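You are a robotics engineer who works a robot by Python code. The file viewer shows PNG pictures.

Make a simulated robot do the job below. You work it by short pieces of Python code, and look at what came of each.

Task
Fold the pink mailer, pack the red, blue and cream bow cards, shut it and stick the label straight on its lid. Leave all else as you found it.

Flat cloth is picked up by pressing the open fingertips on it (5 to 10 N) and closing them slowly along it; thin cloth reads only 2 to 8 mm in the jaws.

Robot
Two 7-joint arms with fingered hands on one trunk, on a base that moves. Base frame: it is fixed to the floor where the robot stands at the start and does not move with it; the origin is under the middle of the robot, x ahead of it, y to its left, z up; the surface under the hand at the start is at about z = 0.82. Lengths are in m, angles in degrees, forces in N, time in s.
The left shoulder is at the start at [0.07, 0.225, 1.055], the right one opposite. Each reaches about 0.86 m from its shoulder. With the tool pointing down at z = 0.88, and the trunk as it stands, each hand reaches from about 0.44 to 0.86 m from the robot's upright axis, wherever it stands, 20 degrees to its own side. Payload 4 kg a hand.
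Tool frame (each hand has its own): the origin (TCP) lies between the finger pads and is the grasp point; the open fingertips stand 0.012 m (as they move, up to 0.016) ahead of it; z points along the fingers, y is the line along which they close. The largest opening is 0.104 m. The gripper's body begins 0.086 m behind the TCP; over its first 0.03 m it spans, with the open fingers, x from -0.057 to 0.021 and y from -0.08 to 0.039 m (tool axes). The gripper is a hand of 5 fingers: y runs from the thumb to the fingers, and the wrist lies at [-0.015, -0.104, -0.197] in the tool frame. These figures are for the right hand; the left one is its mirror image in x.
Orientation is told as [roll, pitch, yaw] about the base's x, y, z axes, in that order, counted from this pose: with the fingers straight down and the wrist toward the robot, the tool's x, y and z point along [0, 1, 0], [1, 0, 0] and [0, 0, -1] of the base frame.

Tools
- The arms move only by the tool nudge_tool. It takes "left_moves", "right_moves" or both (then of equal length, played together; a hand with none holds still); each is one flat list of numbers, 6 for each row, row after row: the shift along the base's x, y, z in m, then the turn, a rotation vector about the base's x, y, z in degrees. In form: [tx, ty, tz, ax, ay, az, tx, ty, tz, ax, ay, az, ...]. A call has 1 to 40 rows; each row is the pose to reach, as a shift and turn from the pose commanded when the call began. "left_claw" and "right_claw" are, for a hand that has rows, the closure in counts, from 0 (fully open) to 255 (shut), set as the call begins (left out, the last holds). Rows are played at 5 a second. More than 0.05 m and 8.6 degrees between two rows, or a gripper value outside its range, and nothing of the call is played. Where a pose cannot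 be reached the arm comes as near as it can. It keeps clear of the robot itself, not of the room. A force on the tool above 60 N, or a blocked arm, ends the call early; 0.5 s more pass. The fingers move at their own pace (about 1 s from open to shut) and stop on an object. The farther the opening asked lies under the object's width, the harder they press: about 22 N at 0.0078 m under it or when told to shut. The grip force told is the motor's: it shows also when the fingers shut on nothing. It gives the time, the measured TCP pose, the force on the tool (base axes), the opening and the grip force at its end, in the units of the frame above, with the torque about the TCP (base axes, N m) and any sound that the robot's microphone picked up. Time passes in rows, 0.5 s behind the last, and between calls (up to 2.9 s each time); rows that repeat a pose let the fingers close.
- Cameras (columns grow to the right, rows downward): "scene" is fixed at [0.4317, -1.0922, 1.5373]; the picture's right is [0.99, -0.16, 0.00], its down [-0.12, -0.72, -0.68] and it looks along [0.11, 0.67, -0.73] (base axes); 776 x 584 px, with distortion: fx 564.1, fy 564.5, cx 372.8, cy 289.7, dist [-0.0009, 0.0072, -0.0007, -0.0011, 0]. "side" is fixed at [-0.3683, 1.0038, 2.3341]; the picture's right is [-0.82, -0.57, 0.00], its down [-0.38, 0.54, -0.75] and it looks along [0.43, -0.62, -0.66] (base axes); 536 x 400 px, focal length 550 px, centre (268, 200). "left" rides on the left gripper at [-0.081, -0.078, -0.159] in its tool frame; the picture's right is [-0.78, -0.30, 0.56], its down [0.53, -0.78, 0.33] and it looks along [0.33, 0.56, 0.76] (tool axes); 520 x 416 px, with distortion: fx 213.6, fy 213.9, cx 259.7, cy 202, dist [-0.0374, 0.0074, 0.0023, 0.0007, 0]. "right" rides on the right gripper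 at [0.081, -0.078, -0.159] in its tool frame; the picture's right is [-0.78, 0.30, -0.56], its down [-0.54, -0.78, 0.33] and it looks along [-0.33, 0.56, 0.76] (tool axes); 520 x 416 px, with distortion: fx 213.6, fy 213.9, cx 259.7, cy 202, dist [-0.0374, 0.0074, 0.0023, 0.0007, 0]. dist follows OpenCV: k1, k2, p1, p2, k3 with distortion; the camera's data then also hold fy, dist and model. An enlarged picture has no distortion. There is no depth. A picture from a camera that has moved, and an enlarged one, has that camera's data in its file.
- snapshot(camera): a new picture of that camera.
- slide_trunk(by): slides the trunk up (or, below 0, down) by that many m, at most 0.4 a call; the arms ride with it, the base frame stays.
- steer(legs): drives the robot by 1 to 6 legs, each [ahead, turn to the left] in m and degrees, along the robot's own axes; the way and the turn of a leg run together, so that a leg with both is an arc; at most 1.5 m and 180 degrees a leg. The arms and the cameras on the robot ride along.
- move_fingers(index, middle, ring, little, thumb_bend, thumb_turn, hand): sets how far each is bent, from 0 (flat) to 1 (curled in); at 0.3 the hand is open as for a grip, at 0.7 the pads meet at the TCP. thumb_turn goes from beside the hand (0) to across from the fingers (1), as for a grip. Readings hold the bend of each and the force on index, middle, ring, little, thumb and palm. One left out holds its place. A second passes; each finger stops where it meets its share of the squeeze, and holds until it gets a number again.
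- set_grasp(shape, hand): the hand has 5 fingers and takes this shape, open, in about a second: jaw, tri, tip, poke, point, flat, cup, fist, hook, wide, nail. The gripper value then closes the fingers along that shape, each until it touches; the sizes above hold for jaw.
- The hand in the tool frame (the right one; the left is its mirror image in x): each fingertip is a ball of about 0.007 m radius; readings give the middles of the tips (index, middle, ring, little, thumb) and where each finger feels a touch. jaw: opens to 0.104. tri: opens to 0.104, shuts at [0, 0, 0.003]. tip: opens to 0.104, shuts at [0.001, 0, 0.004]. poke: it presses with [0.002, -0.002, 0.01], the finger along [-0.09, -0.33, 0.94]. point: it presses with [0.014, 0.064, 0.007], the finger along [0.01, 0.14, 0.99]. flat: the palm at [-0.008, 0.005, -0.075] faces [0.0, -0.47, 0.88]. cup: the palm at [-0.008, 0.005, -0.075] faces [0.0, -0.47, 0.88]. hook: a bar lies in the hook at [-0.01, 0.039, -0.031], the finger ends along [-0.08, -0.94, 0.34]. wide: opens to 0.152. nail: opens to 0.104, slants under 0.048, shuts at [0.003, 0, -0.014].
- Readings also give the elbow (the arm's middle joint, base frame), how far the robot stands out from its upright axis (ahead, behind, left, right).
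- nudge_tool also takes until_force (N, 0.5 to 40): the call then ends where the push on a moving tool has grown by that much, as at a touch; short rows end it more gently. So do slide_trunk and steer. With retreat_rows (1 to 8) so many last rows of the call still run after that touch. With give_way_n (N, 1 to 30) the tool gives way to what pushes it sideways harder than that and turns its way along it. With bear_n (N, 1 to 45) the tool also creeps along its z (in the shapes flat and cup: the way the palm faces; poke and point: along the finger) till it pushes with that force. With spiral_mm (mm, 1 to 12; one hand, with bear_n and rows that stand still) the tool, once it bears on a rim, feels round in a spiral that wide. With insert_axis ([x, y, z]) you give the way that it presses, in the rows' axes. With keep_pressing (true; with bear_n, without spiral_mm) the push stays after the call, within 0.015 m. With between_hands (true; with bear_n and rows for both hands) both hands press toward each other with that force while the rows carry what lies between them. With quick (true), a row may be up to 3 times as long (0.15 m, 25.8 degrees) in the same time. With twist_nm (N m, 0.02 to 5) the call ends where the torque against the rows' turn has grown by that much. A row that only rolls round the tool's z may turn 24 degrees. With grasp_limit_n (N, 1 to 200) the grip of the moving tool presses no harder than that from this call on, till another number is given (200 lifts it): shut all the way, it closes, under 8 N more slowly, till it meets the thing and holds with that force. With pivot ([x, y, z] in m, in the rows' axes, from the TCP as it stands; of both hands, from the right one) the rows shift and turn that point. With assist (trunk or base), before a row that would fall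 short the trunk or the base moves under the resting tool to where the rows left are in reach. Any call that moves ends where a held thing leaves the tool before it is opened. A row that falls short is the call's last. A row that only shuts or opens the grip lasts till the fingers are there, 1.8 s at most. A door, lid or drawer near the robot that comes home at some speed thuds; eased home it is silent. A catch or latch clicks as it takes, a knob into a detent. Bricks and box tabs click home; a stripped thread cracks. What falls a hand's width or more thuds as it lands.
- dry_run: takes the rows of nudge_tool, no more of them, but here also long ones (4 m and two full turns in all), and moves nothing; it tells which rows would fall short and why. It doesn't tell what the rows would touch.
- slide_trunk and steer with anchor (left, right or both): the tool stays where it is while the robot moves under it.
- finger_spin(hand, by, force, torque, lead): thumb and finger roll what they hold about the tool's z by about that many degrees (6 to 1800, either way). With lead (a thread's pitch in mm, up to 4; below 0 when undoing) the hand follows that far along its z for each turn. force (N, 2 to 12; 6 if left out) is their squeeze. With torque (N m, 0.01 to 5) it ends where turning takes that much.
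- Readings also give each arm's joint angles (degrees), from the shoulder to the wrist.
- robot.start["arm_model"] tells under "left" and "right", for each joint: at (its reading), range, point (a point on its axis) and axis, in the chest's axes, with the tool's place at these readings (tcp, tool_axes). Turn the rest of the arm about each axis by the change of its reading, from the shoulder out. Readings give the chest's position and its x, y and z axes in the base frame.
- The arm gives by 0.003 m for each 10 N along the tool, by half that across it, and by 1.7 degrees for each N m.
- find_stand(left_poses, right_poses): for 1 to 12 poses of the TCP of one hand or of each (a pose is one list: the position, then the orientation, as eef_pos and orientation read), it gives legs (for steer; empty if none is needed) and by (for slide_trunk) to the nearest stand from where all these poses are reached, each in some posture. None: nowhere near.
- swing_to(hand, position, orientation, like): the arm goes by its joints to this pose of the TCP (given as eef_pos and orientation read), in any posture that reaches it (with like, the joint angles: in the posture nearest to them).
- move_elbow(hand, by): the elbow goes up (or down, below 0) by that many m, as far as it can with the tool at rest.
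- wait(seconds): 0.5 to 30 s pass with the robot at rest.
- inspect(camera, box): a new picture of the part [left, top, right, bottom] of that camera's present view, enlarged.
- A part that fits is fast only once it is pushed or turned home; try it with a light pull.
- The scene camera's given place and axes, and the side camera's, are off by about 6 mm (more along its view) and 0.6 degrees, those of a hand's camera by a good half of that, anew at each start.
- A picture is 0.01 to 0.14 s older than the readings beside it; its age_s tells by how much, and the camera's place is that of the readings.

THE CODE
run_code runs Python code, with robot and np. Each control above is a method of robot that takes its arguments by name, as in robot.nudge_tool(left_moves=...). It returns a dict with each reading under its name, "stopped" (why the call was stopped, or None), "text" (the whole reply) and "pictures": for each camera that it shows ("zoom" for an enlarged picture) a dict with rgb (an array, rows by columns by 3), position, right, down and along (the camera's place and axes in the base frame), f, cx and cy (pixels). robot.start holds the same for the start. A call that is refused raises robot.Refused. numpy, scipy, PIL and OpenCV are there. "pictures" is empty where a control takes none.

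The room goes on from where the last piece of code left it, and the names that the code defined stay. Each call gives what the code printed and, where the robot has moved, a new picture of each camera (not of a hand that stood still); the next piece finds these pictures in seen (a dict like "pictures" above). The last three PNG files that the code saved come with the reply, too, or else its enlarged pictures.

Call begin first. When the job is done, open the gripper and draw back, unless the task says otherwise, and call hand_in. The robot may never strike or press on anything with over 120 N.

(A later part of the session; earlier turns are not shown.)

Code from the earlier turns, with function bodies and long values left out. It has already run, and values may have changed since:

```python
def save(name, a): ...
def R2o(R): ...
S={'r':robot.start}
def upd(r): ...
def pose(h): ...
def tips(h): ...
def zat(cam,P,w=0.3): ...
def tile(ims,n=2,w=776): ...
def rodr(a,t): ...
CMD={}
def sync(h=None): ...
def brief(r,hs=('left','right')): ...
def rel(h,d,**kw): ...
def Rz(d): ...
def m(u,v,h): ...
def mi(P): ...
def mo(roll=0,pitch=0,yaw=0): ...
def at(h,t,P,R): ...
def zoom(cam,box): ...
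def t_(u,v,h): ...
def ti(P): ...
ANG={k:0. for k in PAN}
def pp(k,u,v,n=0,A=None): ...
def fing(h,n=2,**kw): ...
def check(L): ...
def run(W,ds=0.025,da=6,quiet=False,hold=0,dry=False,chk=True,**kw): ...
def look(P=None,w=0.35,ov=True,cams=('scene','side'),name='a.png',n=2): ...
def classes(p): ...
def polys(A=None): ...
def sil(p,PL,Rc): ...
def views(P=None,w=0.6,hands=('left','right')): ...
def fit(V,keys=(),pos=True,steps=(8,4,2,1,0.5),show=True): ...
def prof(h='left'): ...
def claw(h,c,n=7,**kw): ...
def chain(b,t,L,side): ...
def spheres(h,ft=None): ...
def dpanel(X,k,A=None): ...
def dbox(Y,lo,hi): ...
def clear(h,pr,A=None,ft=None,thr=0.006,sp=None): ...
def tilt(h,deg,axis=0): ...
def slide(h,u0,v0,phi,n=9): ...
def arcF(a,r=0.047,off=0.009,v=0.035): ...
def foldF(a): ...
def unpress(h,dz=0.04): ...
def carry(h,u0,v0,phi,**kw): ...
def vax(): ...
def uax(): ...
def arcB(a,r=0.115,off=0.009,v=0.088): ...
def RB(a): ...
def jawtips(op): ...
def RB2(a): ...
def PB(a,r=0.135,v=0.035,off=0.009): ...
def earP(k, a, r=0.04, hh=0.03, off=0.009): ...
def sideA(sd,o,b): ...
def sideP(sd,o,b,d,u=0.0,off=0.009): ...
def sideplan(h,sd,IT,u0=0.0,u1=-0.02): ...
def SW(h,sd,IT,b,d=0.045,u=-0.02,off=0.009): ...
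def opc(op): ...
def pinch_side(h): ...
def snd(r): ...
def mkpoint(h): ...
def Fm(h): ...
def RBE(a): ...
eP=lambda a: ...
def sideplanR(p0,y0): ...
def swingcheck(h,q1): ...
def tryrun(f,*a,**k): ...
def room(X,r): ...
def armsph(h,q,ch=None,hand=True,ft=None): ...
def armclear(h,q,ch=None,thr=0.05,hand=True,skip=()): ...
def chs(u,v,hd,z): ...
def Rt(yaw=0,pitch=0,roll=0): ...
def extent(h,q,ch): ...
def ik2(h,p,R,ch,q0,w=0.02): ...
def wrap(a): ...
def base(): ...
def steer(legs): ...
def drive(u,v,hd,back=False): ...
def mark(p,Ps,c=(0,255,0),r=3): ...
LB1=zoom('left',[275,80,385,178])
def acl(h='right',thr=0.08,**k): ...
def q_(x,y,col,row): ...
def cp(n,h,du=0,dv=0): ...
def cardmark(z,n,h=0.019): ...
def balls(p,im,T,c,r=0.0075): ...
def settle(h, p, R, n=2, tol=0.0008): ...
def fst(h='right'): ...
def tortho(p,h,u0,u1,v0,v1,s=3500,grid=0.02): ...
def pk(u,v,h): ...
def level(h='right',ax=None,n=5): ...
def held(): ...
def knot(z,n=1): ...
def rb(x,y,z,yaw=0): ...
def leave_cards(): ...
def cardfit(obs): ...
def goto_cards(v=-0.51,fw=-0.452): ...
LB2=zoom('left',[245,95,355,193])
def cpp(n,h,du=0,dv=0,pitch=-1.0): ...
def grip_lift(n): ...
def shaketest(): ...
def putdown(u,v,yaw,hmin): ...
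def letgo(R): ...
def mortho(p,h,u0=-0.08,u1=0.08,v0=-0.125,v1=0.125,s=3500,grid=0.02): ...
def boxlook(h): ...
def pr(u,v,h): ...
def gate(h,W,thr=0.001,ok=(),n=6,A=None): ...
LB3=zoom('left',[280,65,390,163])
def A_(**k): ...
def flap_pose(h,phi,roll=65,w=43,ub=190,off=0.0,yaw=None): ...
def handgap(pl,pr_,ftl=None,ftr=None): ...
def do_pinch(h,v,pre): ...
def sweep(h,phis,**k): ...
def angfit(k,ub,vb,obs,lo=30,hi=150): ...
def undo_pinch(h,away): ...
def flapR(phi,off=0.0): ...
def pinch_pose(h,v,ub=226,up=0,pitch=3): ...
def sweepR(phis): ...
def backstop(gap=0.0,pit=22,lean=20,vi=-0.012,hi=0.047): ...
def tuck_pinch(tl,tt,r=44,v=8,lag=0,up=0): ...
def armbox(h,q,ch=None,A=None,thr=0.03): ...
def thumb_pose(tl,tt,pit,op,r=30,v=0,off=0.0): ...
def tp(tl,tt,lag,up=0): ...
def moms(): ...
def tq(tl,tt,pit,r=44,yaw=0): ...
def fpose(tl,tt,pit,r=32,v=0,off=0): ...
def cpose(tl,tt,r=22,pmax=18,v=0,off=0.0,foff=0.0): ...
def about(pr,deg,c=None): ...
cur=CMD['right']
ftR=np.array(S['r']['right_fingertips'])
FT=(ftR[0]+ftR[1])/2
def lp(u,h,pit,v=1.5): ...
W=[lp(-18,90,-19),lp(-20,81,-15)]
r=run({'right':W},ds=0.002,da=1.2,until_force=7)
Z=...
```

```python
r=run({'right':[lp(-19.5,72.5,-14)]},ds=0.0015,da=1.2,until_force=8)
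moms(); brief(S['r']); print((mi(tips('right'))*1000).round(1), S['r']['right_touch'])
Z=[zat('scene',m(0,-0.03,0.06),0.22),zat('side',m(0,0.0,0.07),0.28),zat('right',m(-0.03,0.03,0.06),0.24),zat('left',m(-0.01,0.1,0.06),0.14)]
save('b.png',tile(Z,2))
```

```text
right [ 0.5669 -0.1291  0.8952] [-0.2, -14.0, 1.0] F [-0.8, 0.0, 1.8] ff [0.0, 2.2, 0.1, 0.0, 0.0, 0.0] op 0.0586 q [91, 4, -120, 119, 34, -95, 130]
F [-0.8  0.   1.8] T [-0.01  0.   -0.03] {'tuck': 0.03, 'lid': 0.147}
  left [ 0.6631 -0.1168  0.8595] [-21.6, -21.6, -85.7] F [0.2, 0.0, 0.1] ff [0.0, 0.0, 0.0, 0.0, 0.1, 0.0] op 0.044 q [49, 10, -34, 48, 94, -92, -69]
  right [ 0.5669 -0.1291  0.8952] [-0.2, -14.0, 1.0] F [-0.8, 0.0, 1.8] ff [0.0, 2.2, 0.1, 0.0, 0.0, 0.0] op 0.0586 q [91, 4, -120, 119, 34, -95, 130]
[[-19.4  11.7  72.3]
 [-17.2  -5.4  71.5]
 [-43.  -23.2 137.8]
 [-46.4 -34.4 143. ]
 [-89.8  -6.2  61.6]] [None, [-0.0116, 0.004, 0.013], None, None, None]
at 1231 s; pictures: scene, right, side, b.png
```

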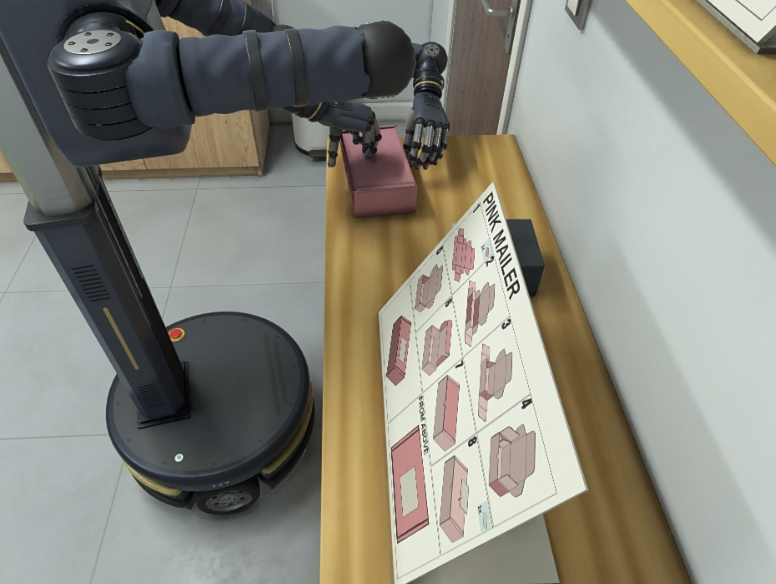

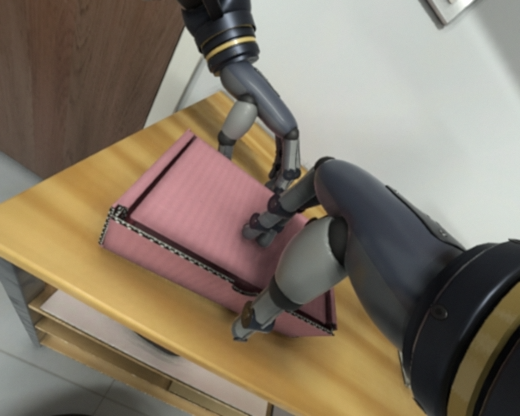

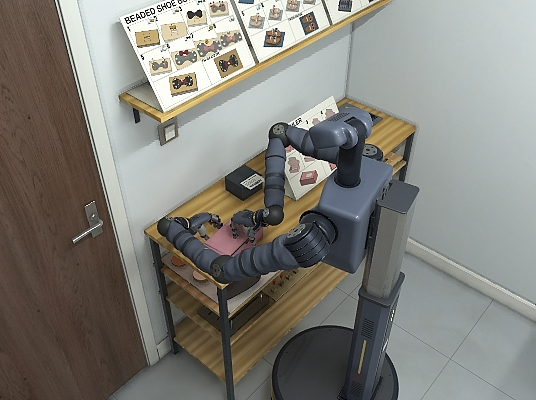

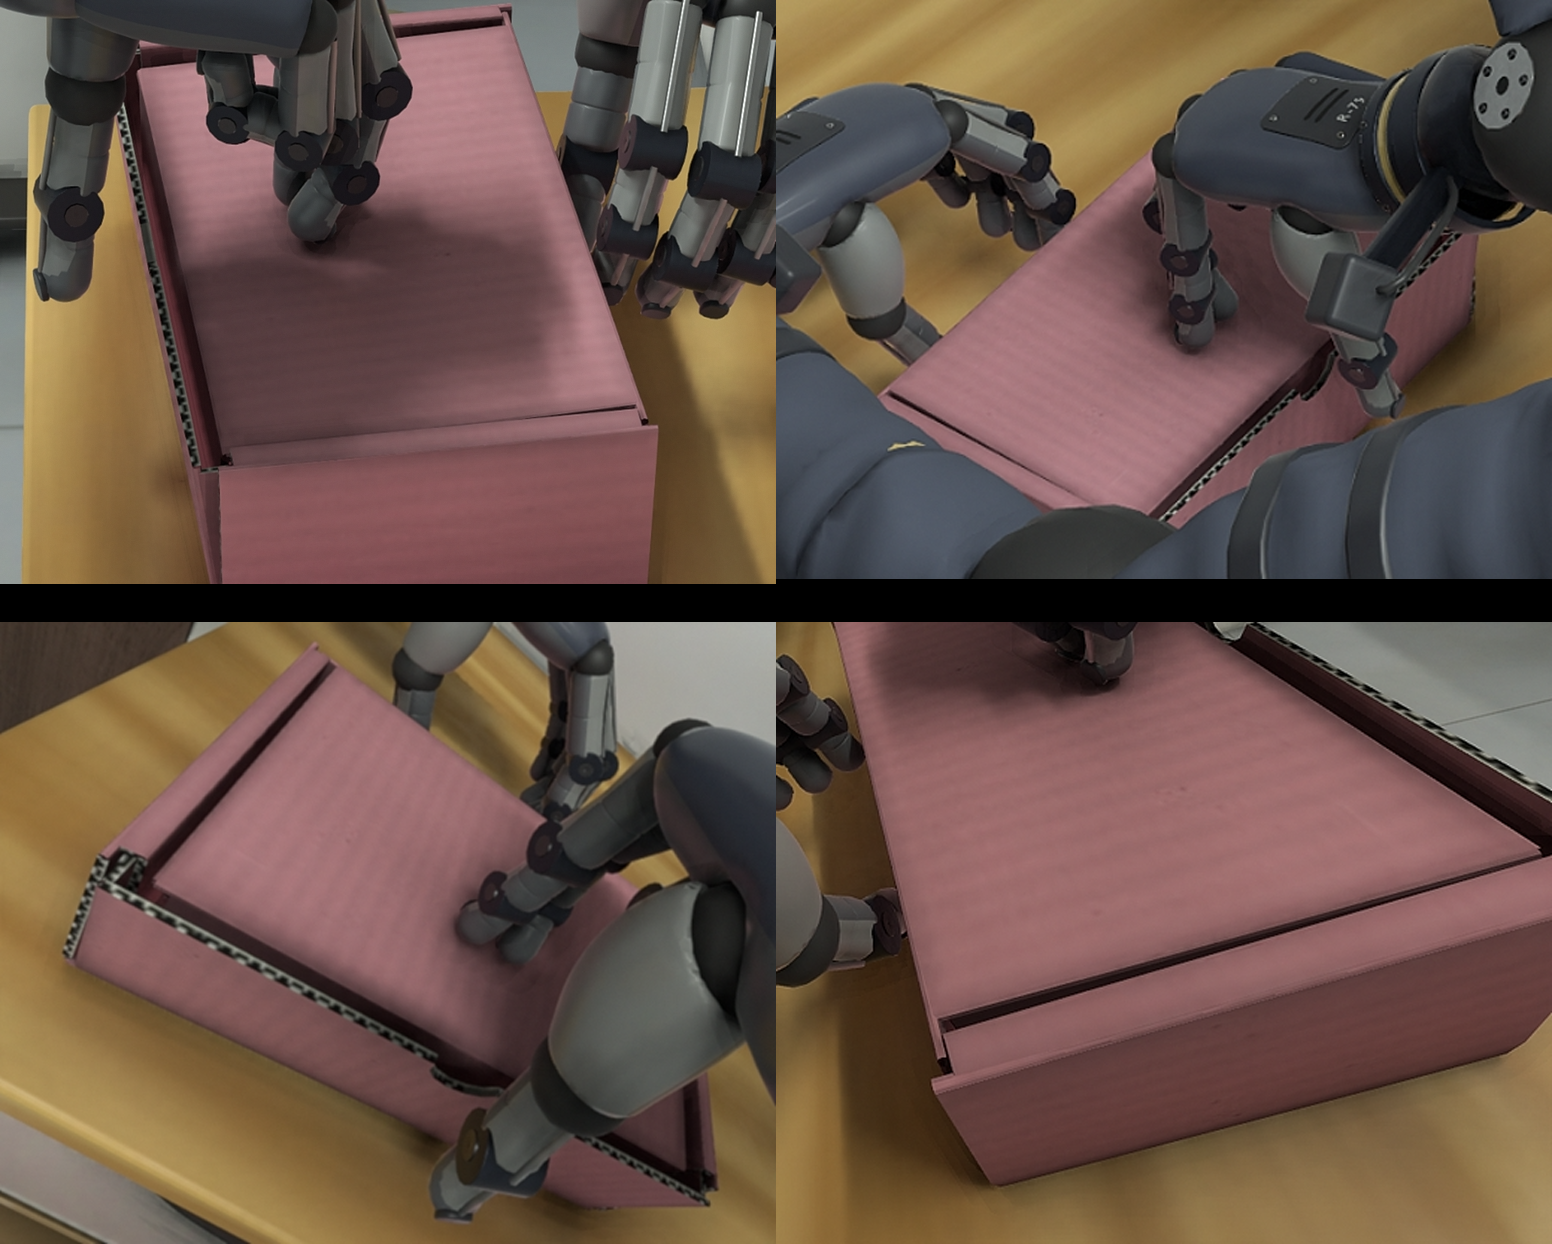

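```python
ANG.update(lid=94,tuck=84,F=84,B=86)
ftR=np.array(S['r']['right_fingertips']); FT=(ftR[0]+ftR[1])/2
q=lp(-18.3,72,-27,v=3.2); print(clear('right',q,thr=0.012))
r=run({'right':[q]},ds=0.003,da=2,until_force=6)
print((mi(tips('right'))*1000).round(1), r['right_bend'])
for tb in (0.33,0.38,0.42):
    r=fing('right',n=1,thumb_bend=tb); print(tb,(mi(tips('right'))*1000).round(1)[[1,4]].tolist(), r['right_bend'],r['right_finger forces'],r['right_wrist_force'],r['left_wrist_force'],r['left_finger forces'])
    if r['right_finger forces'][4]>5: break
Z=[zat('scene',m(0,-0.03,0.06),0.22),zat('side',m(0,0.0,0.07),0.28),zat('right',m(-0.03,0.03,0.06),0.24),zat('left',m(-0.01,0.1,0.06),0.14)]
save('b.png',tile(Z,2))
```

```text
{'F': ('thumb2', 10.9), 'lid': ('mid2', -1.5)}
  right [ 0.5661 -0.1282  0.8935] [-0.2, -27.0, 1.1] F [-0.1, -0.4, 3.0] ff [0.0, 3.3, 0.0, 0.1, 0.0, 0.0] op 0.0586 q [87, -1, -126, 118, 23, -107, 136]
[[-19.6  12.6  71.5]
 [-18.7  -4.6  70.7]
 [-57.3 -22.4 130.1]
 [-61.8 -33.6 134.4]
 [-85.8  -5.4  45.3]] [0.68, 0.7, 1.0, 1.0, 0.19, 1.0]
0.33 [[-17.1, -4.8, 72.1], [-72.9, -3.3, 46.9]] [0.68, 0.7, 1.0, 1.0, 0.33, 1.0] [0.1, 3.2, 0.0, 0.0, 0.0, 0.0] [0.5, -0.2, 3.3] [-0.9, -0.7, 0.5] [0.0, 0.0, 0.0, 0.1, 0.1, 0.1]
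0.38 [[-15.5, -5.3, 71.5], [-63.0, -1.4, 49.5]] [0.68, 0.68, 1.0, 1.0, 0.36, 1.0] [0.0, 3.0, 0.1, 0.0, 3.6, 0.0] [-2.7, 0.8, 2.7] [1.9, -0.2, -0.8] [1.8, 0.1, 0.1, 0.0, 0.3, 0.1]
0.42 [[-15.1, -4.2, 69.4], [-64.3, -0.6, 48.2]] [0.68, 0.69, 1.0, 1.0, 0.45, 1.0] [0.0, 3.1, 0.0, 0.0, 1.5, 0.1] [-1.3, 0.0, 1.6] [1.6, -0.3, 0.5] [1.2, 0.0, 0.0, 0.1, 0.8, 0.0]
at 1236 s; pictures: scene, right, side, b.png
```

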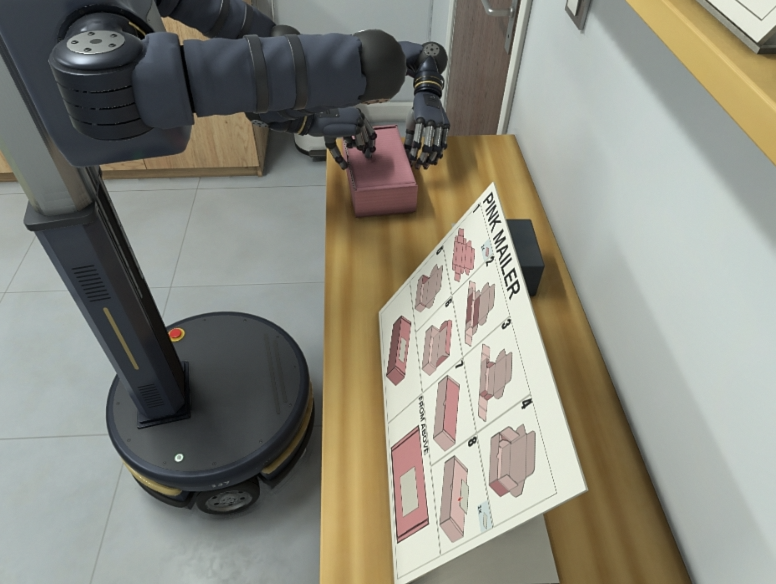

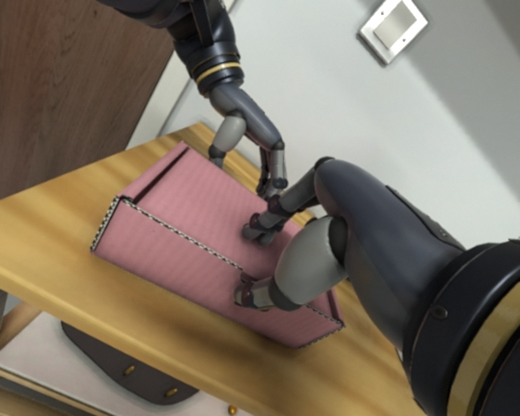

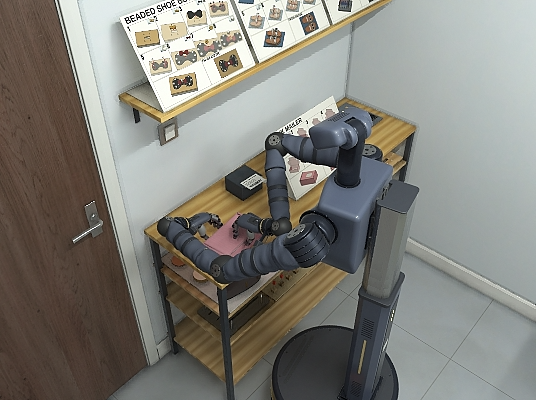

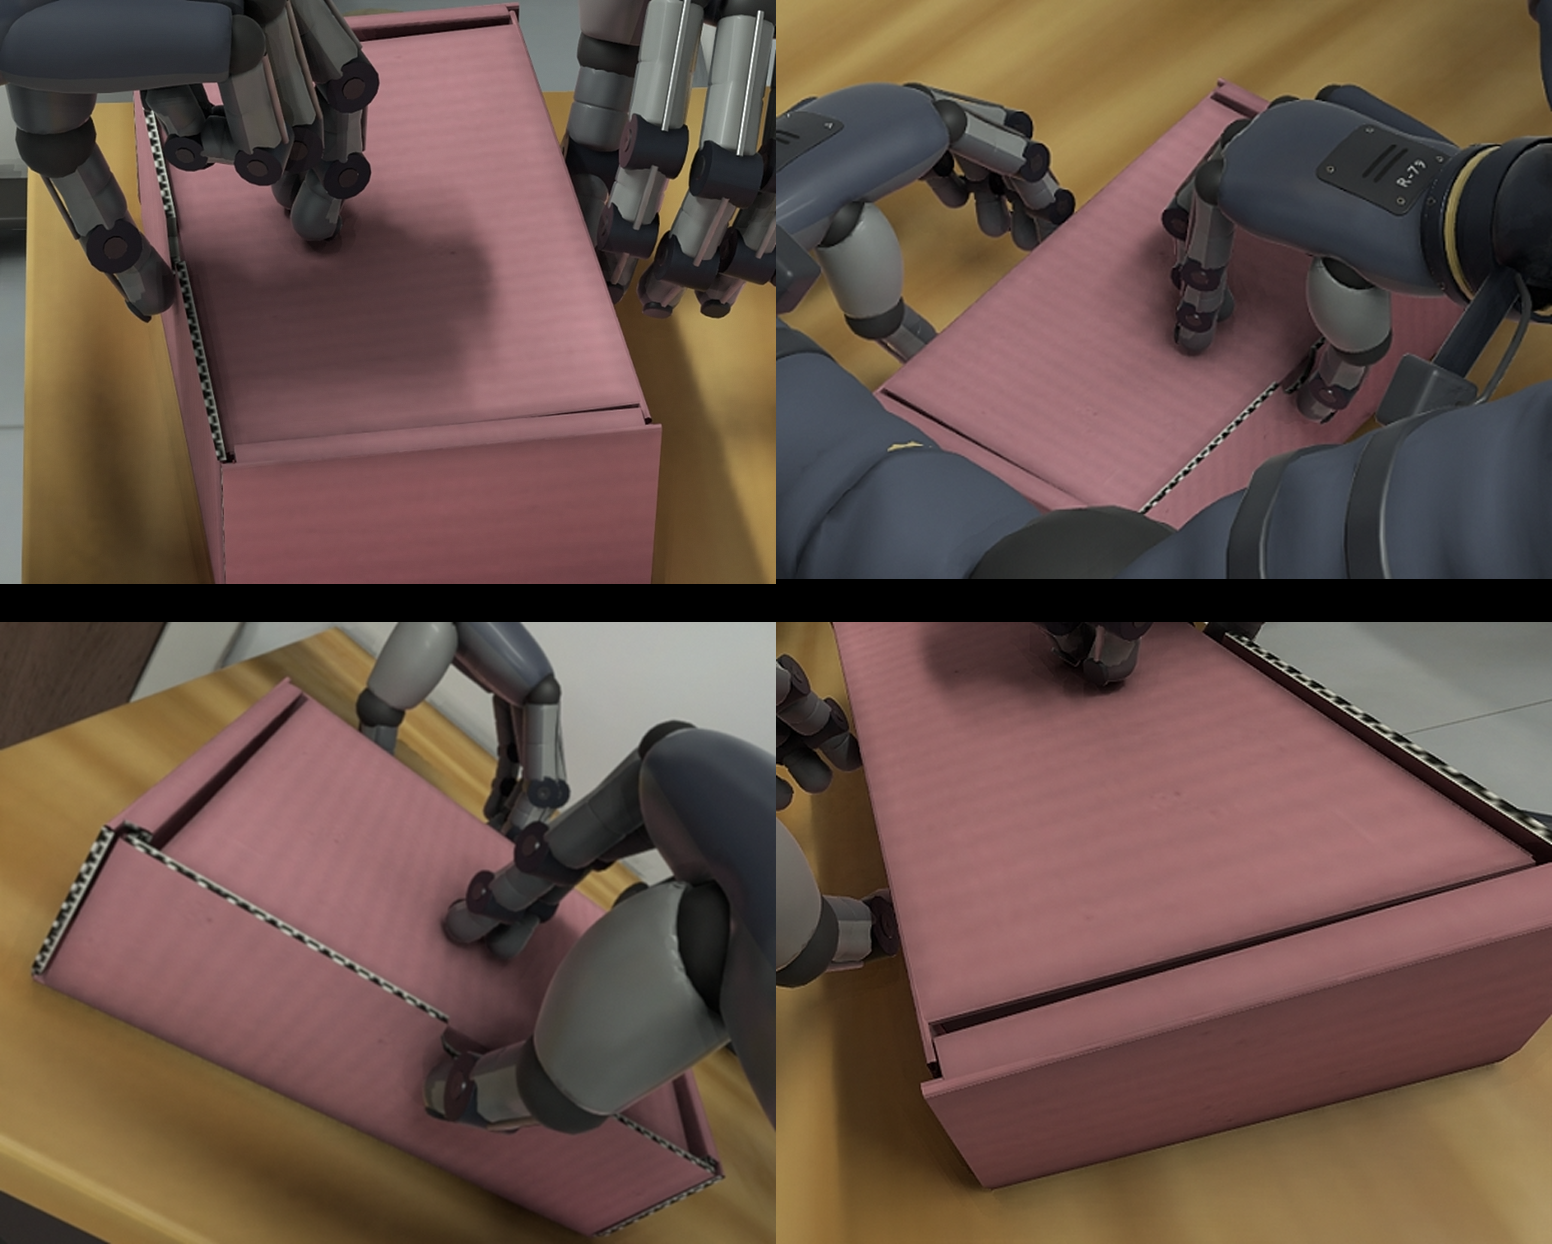

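```python
r=fing('right',n=1,thumb_bend=0.47); print((mi(tips('right'))*1000).round(1)[[1,4]].tolist(), r['right_bend'],r['right_finger forces'],r['right_wrist_force'],r['left_wrist_force'],r['left_finger forces'])
for t in (2,8,20):
    r=upd(robot.wait(seconds=t)); print(t,r['right_mean force'],r['right_finger forces'],r['left_mean force'])
Z0=zat('scene',m(0,-0.03,0.06),0.22)
r=fing('right',n=2,thumb_bend=0.26)
sync('right')
for i in range(4):
    r=rel('right',[0,0,0.003],ds=0.0015,hold=3,quiet=True); print((mi(tips('right'))*1000).round(1)[1], r.get('right_mean force'), r['right_finger forces'])
Z=[Z0,zat('scene',m(0,-0.03,0.06),0.22),zat('right',m(-0.03,0.03,0.06),0.24),zat('left',m(-0.01,0.1,0.06),0.14)]
save('b.png',tile(Z,2))
```

```text
[[-14.8, -1.1, 70.0], [-59.3, 2.9, 51.4]] [0.68, 0.65, 1.0, 1.0, 0.47, 1.0] [0.0, 5.6, 0.0, 0.1, 9.8, 0.0] [-7.5, 0.0, 3.0] [8.0, 0.3, -1.2] [4.7, 0.0, 0.0, 0.0, 3.1, 0.0]
2 [-9.0, -0.2, 2.56] [0.1, 5.6, 0.0, 0.1, 10.3, 0.1] [8.79, -0.59, -1.27]
8 [-9.22, -1.0, 2.94] [0.0, 5.5, 0.0, 0.0, 10.7, 0.0] [9.33, 0.75, -1.1]
20 [-8.77, -0.6, 2.57] [0.0, 4.6, 0.0, 0.1, 10.1, 0.0] [8.66, 0.75, 0.08]
  off right 0.0031 0.0
[-11.2  -3.9  73. ] [0.03, -0.02, 0.09] [0.0, 0.0, 0.0, 0.0, 0.1, 0.0]
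  off right 0.0039 0.0
[-12.8  -1.4  76.3] [0.16, -0.15, -0.08] [0.0, 0.0, 0.0, 0.1, 0.0, 0.0]
[-12.5  -2.6  78.6] [-0.13, -0.14, -0.4] [0.1, 0.0, 0.1, 0.0, 0.0, 0.0]
[-12.2  -3.1  81. ] [0.26, 0.34, -0.15] [0.0, 0.0, 0.1, 0.0, 0.0, 0.0]
at 1274 s; pictures: scene, right, side, b.png
```

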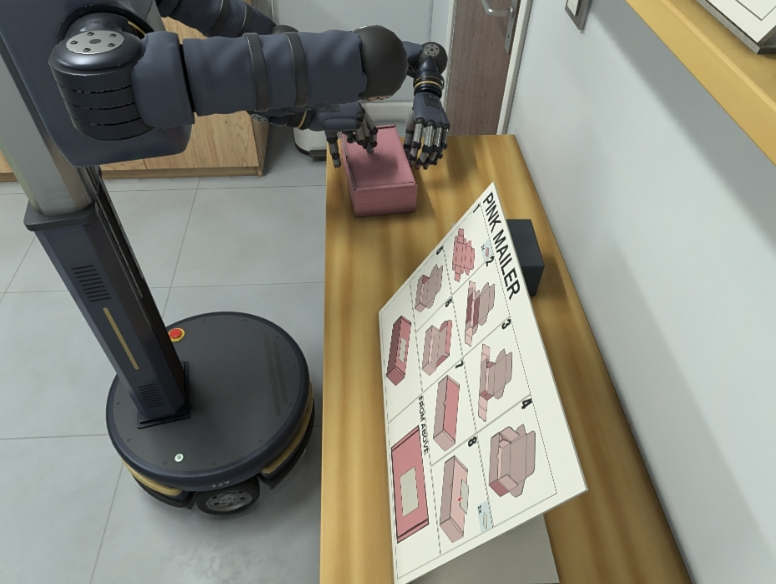

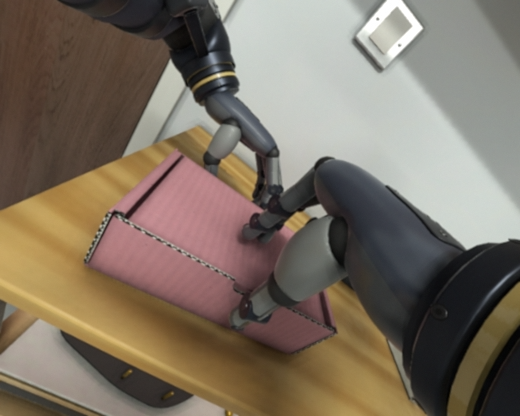

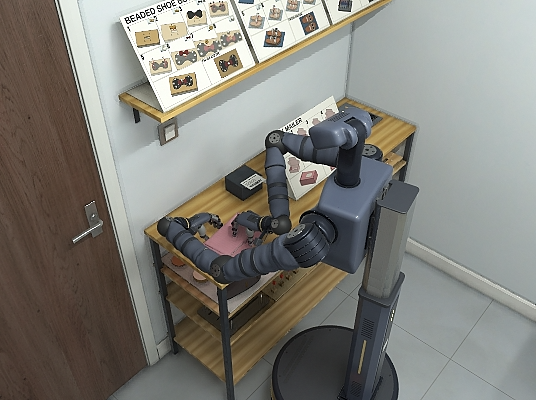

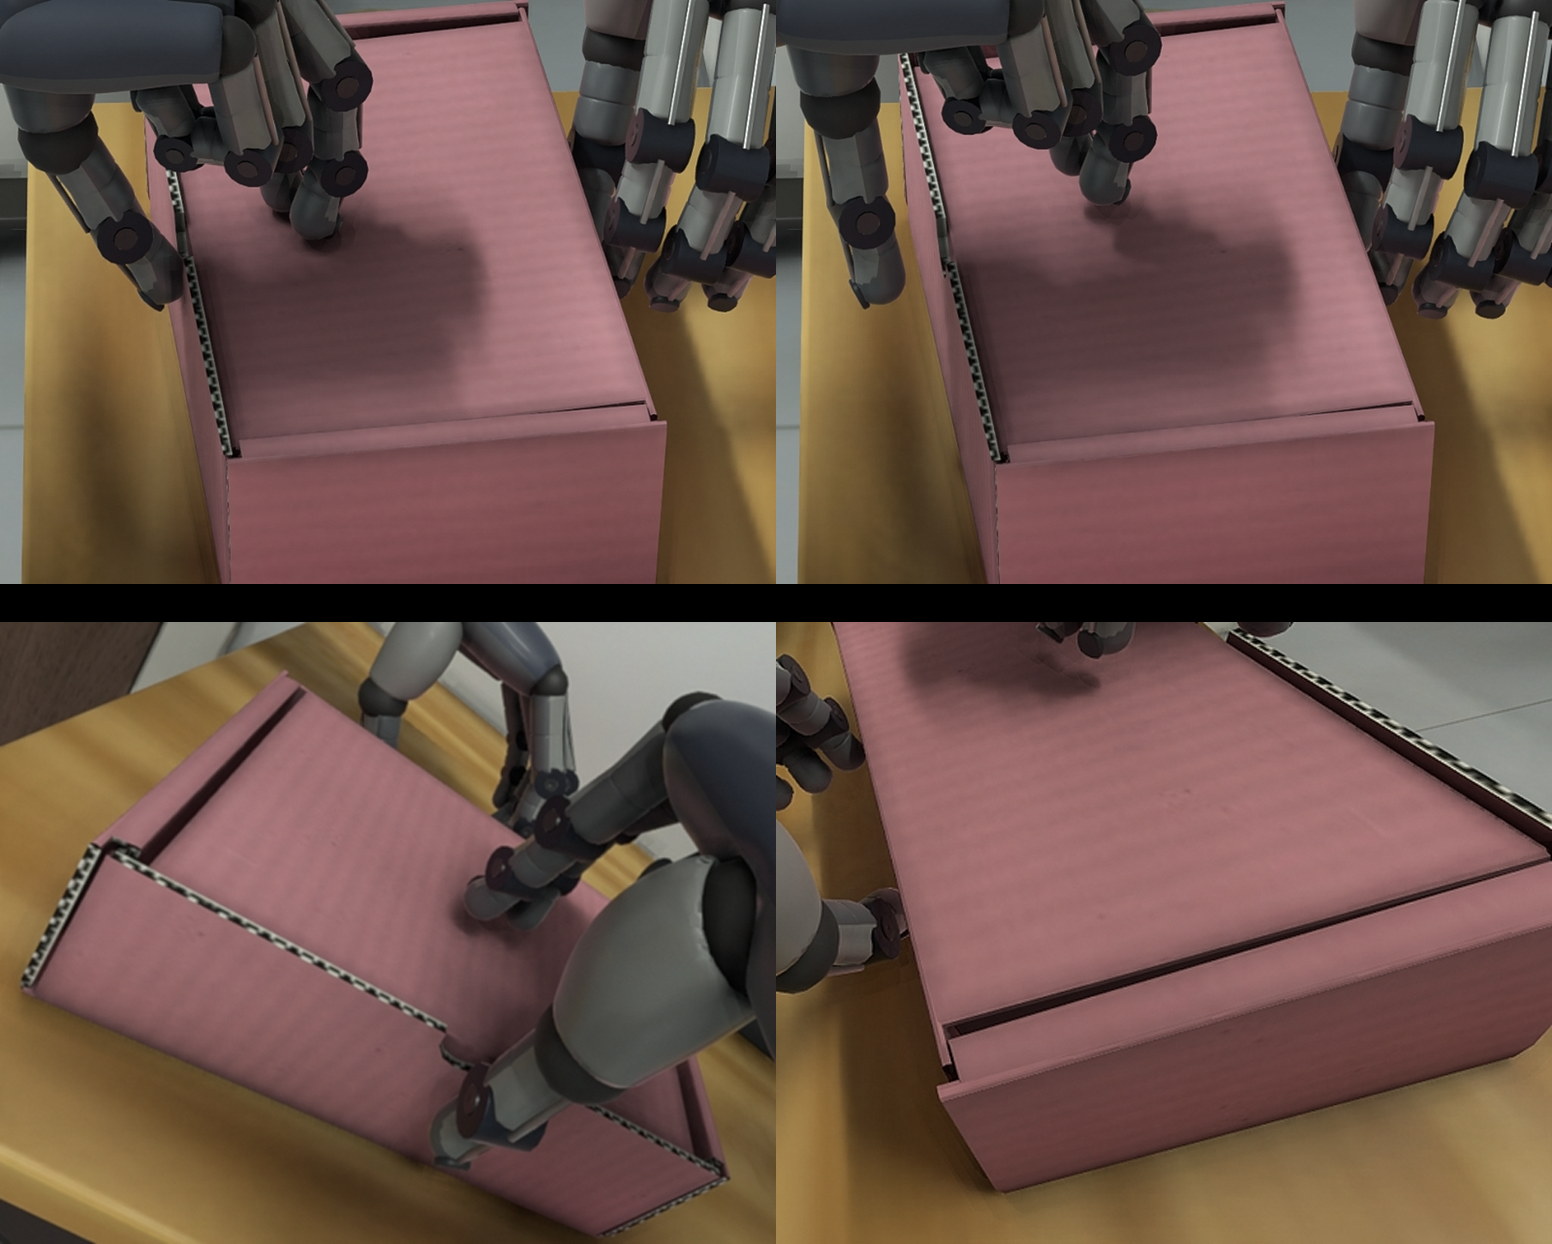

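```python
sync()
ANG.update(lid=92,tuck=88,F=89.5,B=89)
r=run({'right':[(CMD['right'][0]+[-0.004,0,0.03],CMD['right'][1]),(m(0.0,0,0.16),mo(0,-10,0))]},ds=0.015,da=5)
pl=CMD['left']
W=[(pl[0]+uax()*0.012,pl[1]),(pl[0]+uax()*0.018+vax()*0.03+[0,0,0.075],pl[1]),(pl[0]-uax()*0.02+vax()*0.13+[0,0,0.13],pl[1])]
for w in W: print(clear('left',w,thr=0.015),handgap(w,pose('right')))
run({'left':W},ds=0.015,dry=True)
r=run({'left':W},ds=0.015)
V=views(m(0.0,0,0.04),0.4)
fit(V,('lid','F','B'),steps=(2,1,0.5))
```

```text
right [ 0.5888 -0.1317  0.9809] [0.0, -10.1, 0.9] F [0.3, 0.2, 0.1] ff [0.1, 0.1, 0.1, 0.0, 0.0, 0.1] op 0.052 q [98, 12, -107, 120, 46, -94, 117]
{'B': ('ind2', 10.8), 'lid': ('ind2', 13.9)} ('palm', 'mid1', 83)
{} ('ind1', 'mid1', 67)
{} ('ind2', 'ind1', 97)
dry: ok 16
  left [0.6407 0.0144 0.9879] [-21.6, -21.6, -85.5] F [0.4, 0.0, -0.1] ff [0.0, 0.0, 0.0, 0.0, 0.0, 0.0] op 0.0456 q [53, 28, -30, 64, 106, -105, -57]
pose [ 0.5913 -0.1302] 0.2 table uv [0.0155 0.04  ] {'F': 92, 'B': 91, 'lid': 92, 'tuck': 88, 'eFL': 90, 'eBL': 92, 'dL': 91, 'oL': 90, 'sL': 90, 'iL': 90, 'eFR': 90, 'eBR': 90, 'dR': 91, 'oR': 90, 'sR': 90, 'iR': 90}
at 1280 s; pictures: scene, right, left, side, a.png
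```

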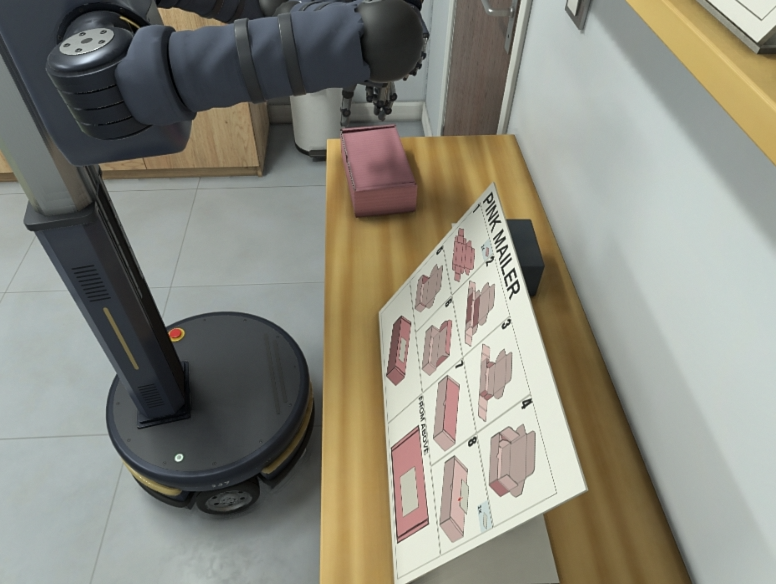

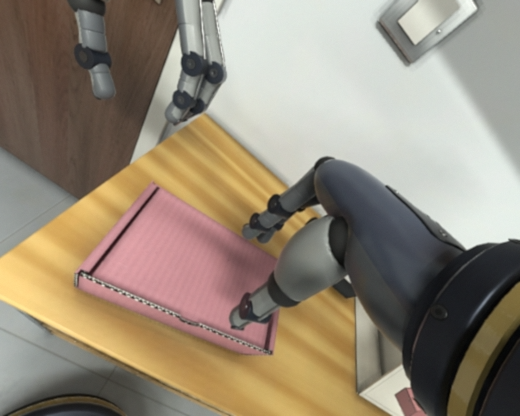

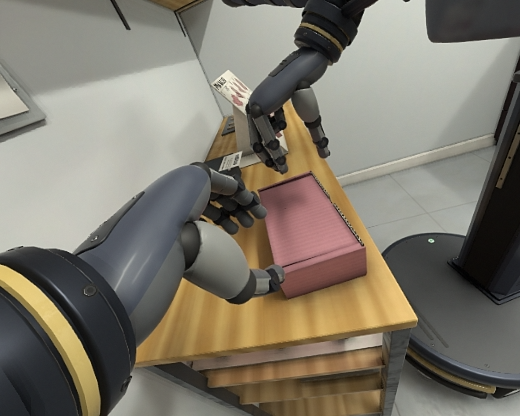

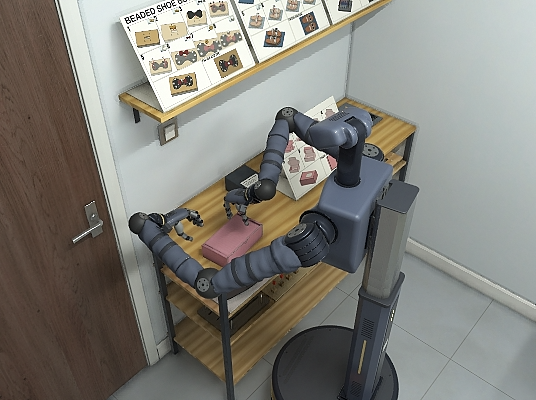

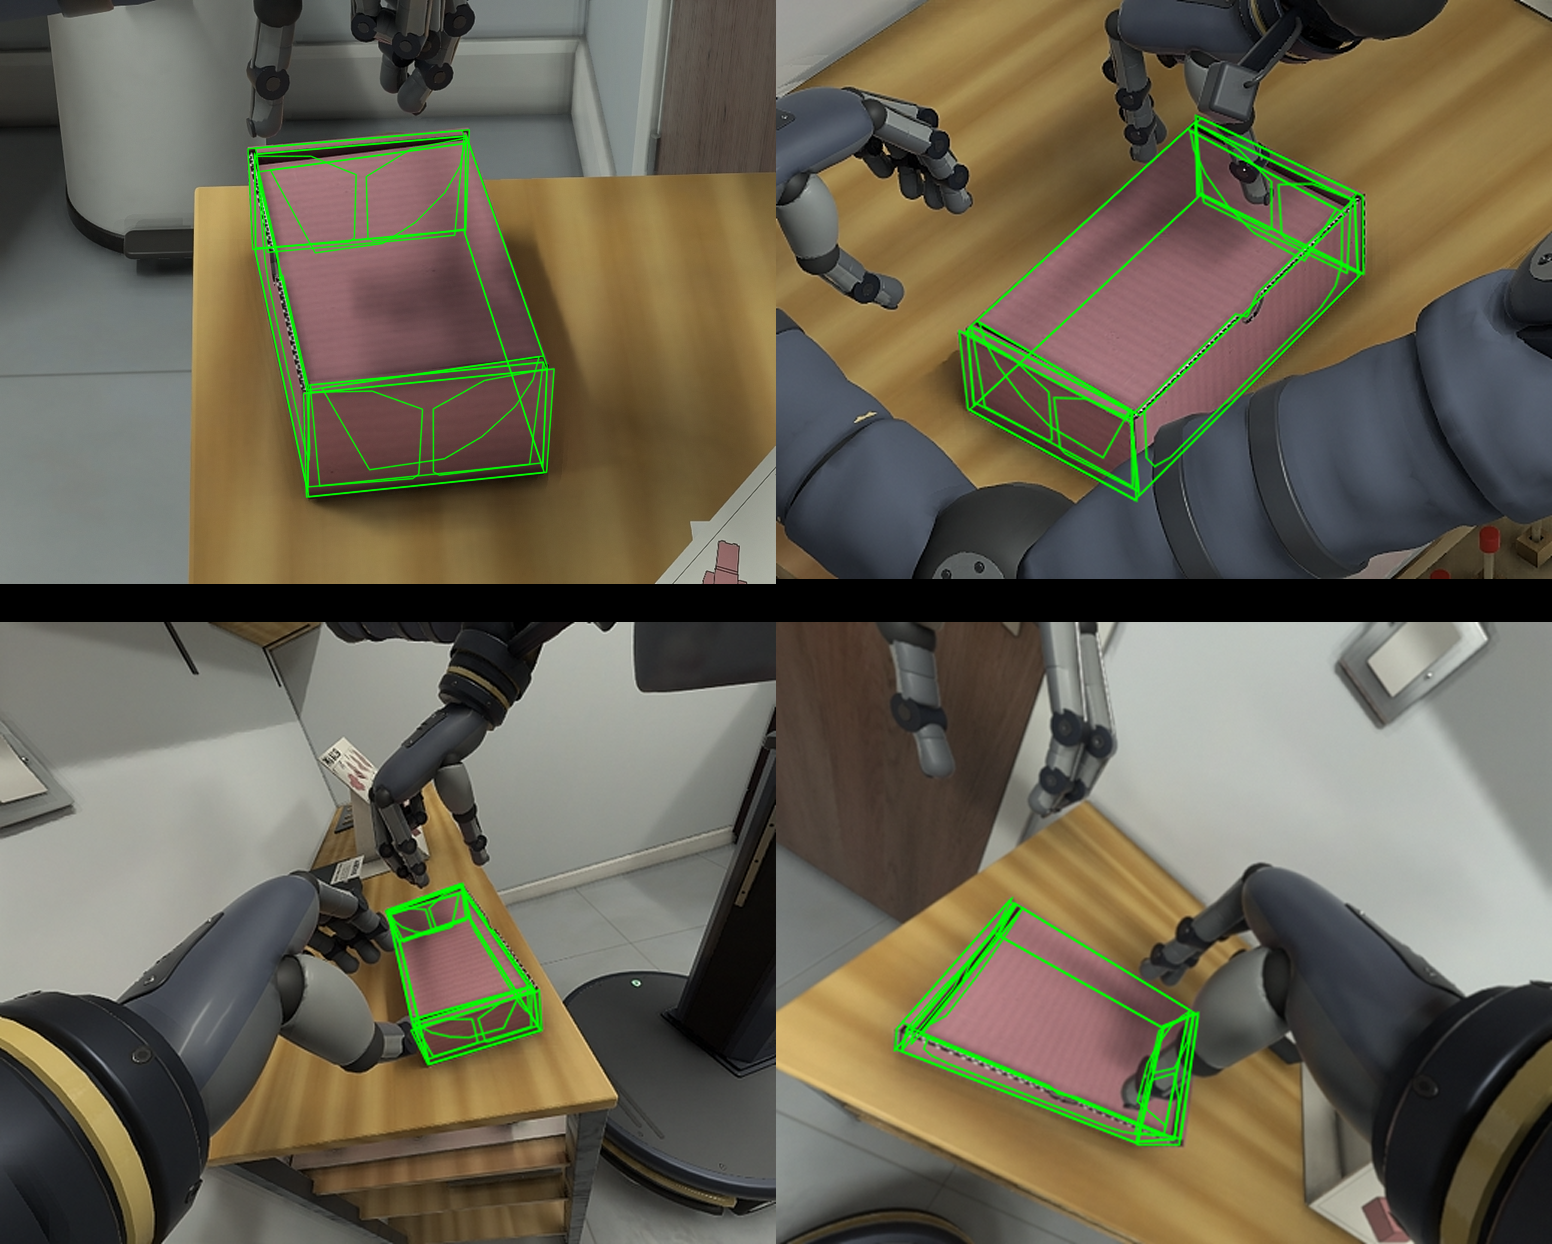

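```python
LP=t_(0.17,-0.23,0.08)
Zs=zat('side',LP,0.2); Zl=zat('left',LP,0.25)
save('a.png',tile([Zs,Zl,LB1,LB2,LB3,zat('scene',LP,0.3)],2))
save('b.png',tile([zoom('scene',[380,400,510,560])],1,w=1000))
for p in (Zs,Zl,LB1,LB2,LB3): print(p['rgb'].shape, ti(np.array(p['position'])).round(3), round(p['f']))
```

```text
(400, 536, 3) [-1.061  1.059  1.513] 3825
(417, 520, 3) [0.006 0.324 0.304] 1235
(417, 520, 3) [-0.082 -0.293  0.382] 880
(417, 520, 3) [-0.072 -0.308  0.361] 891
(417, 520, 3) [-0.09  -0.291  0.37 ] 872
at 1280 s; pictures: a.png, b.png
```

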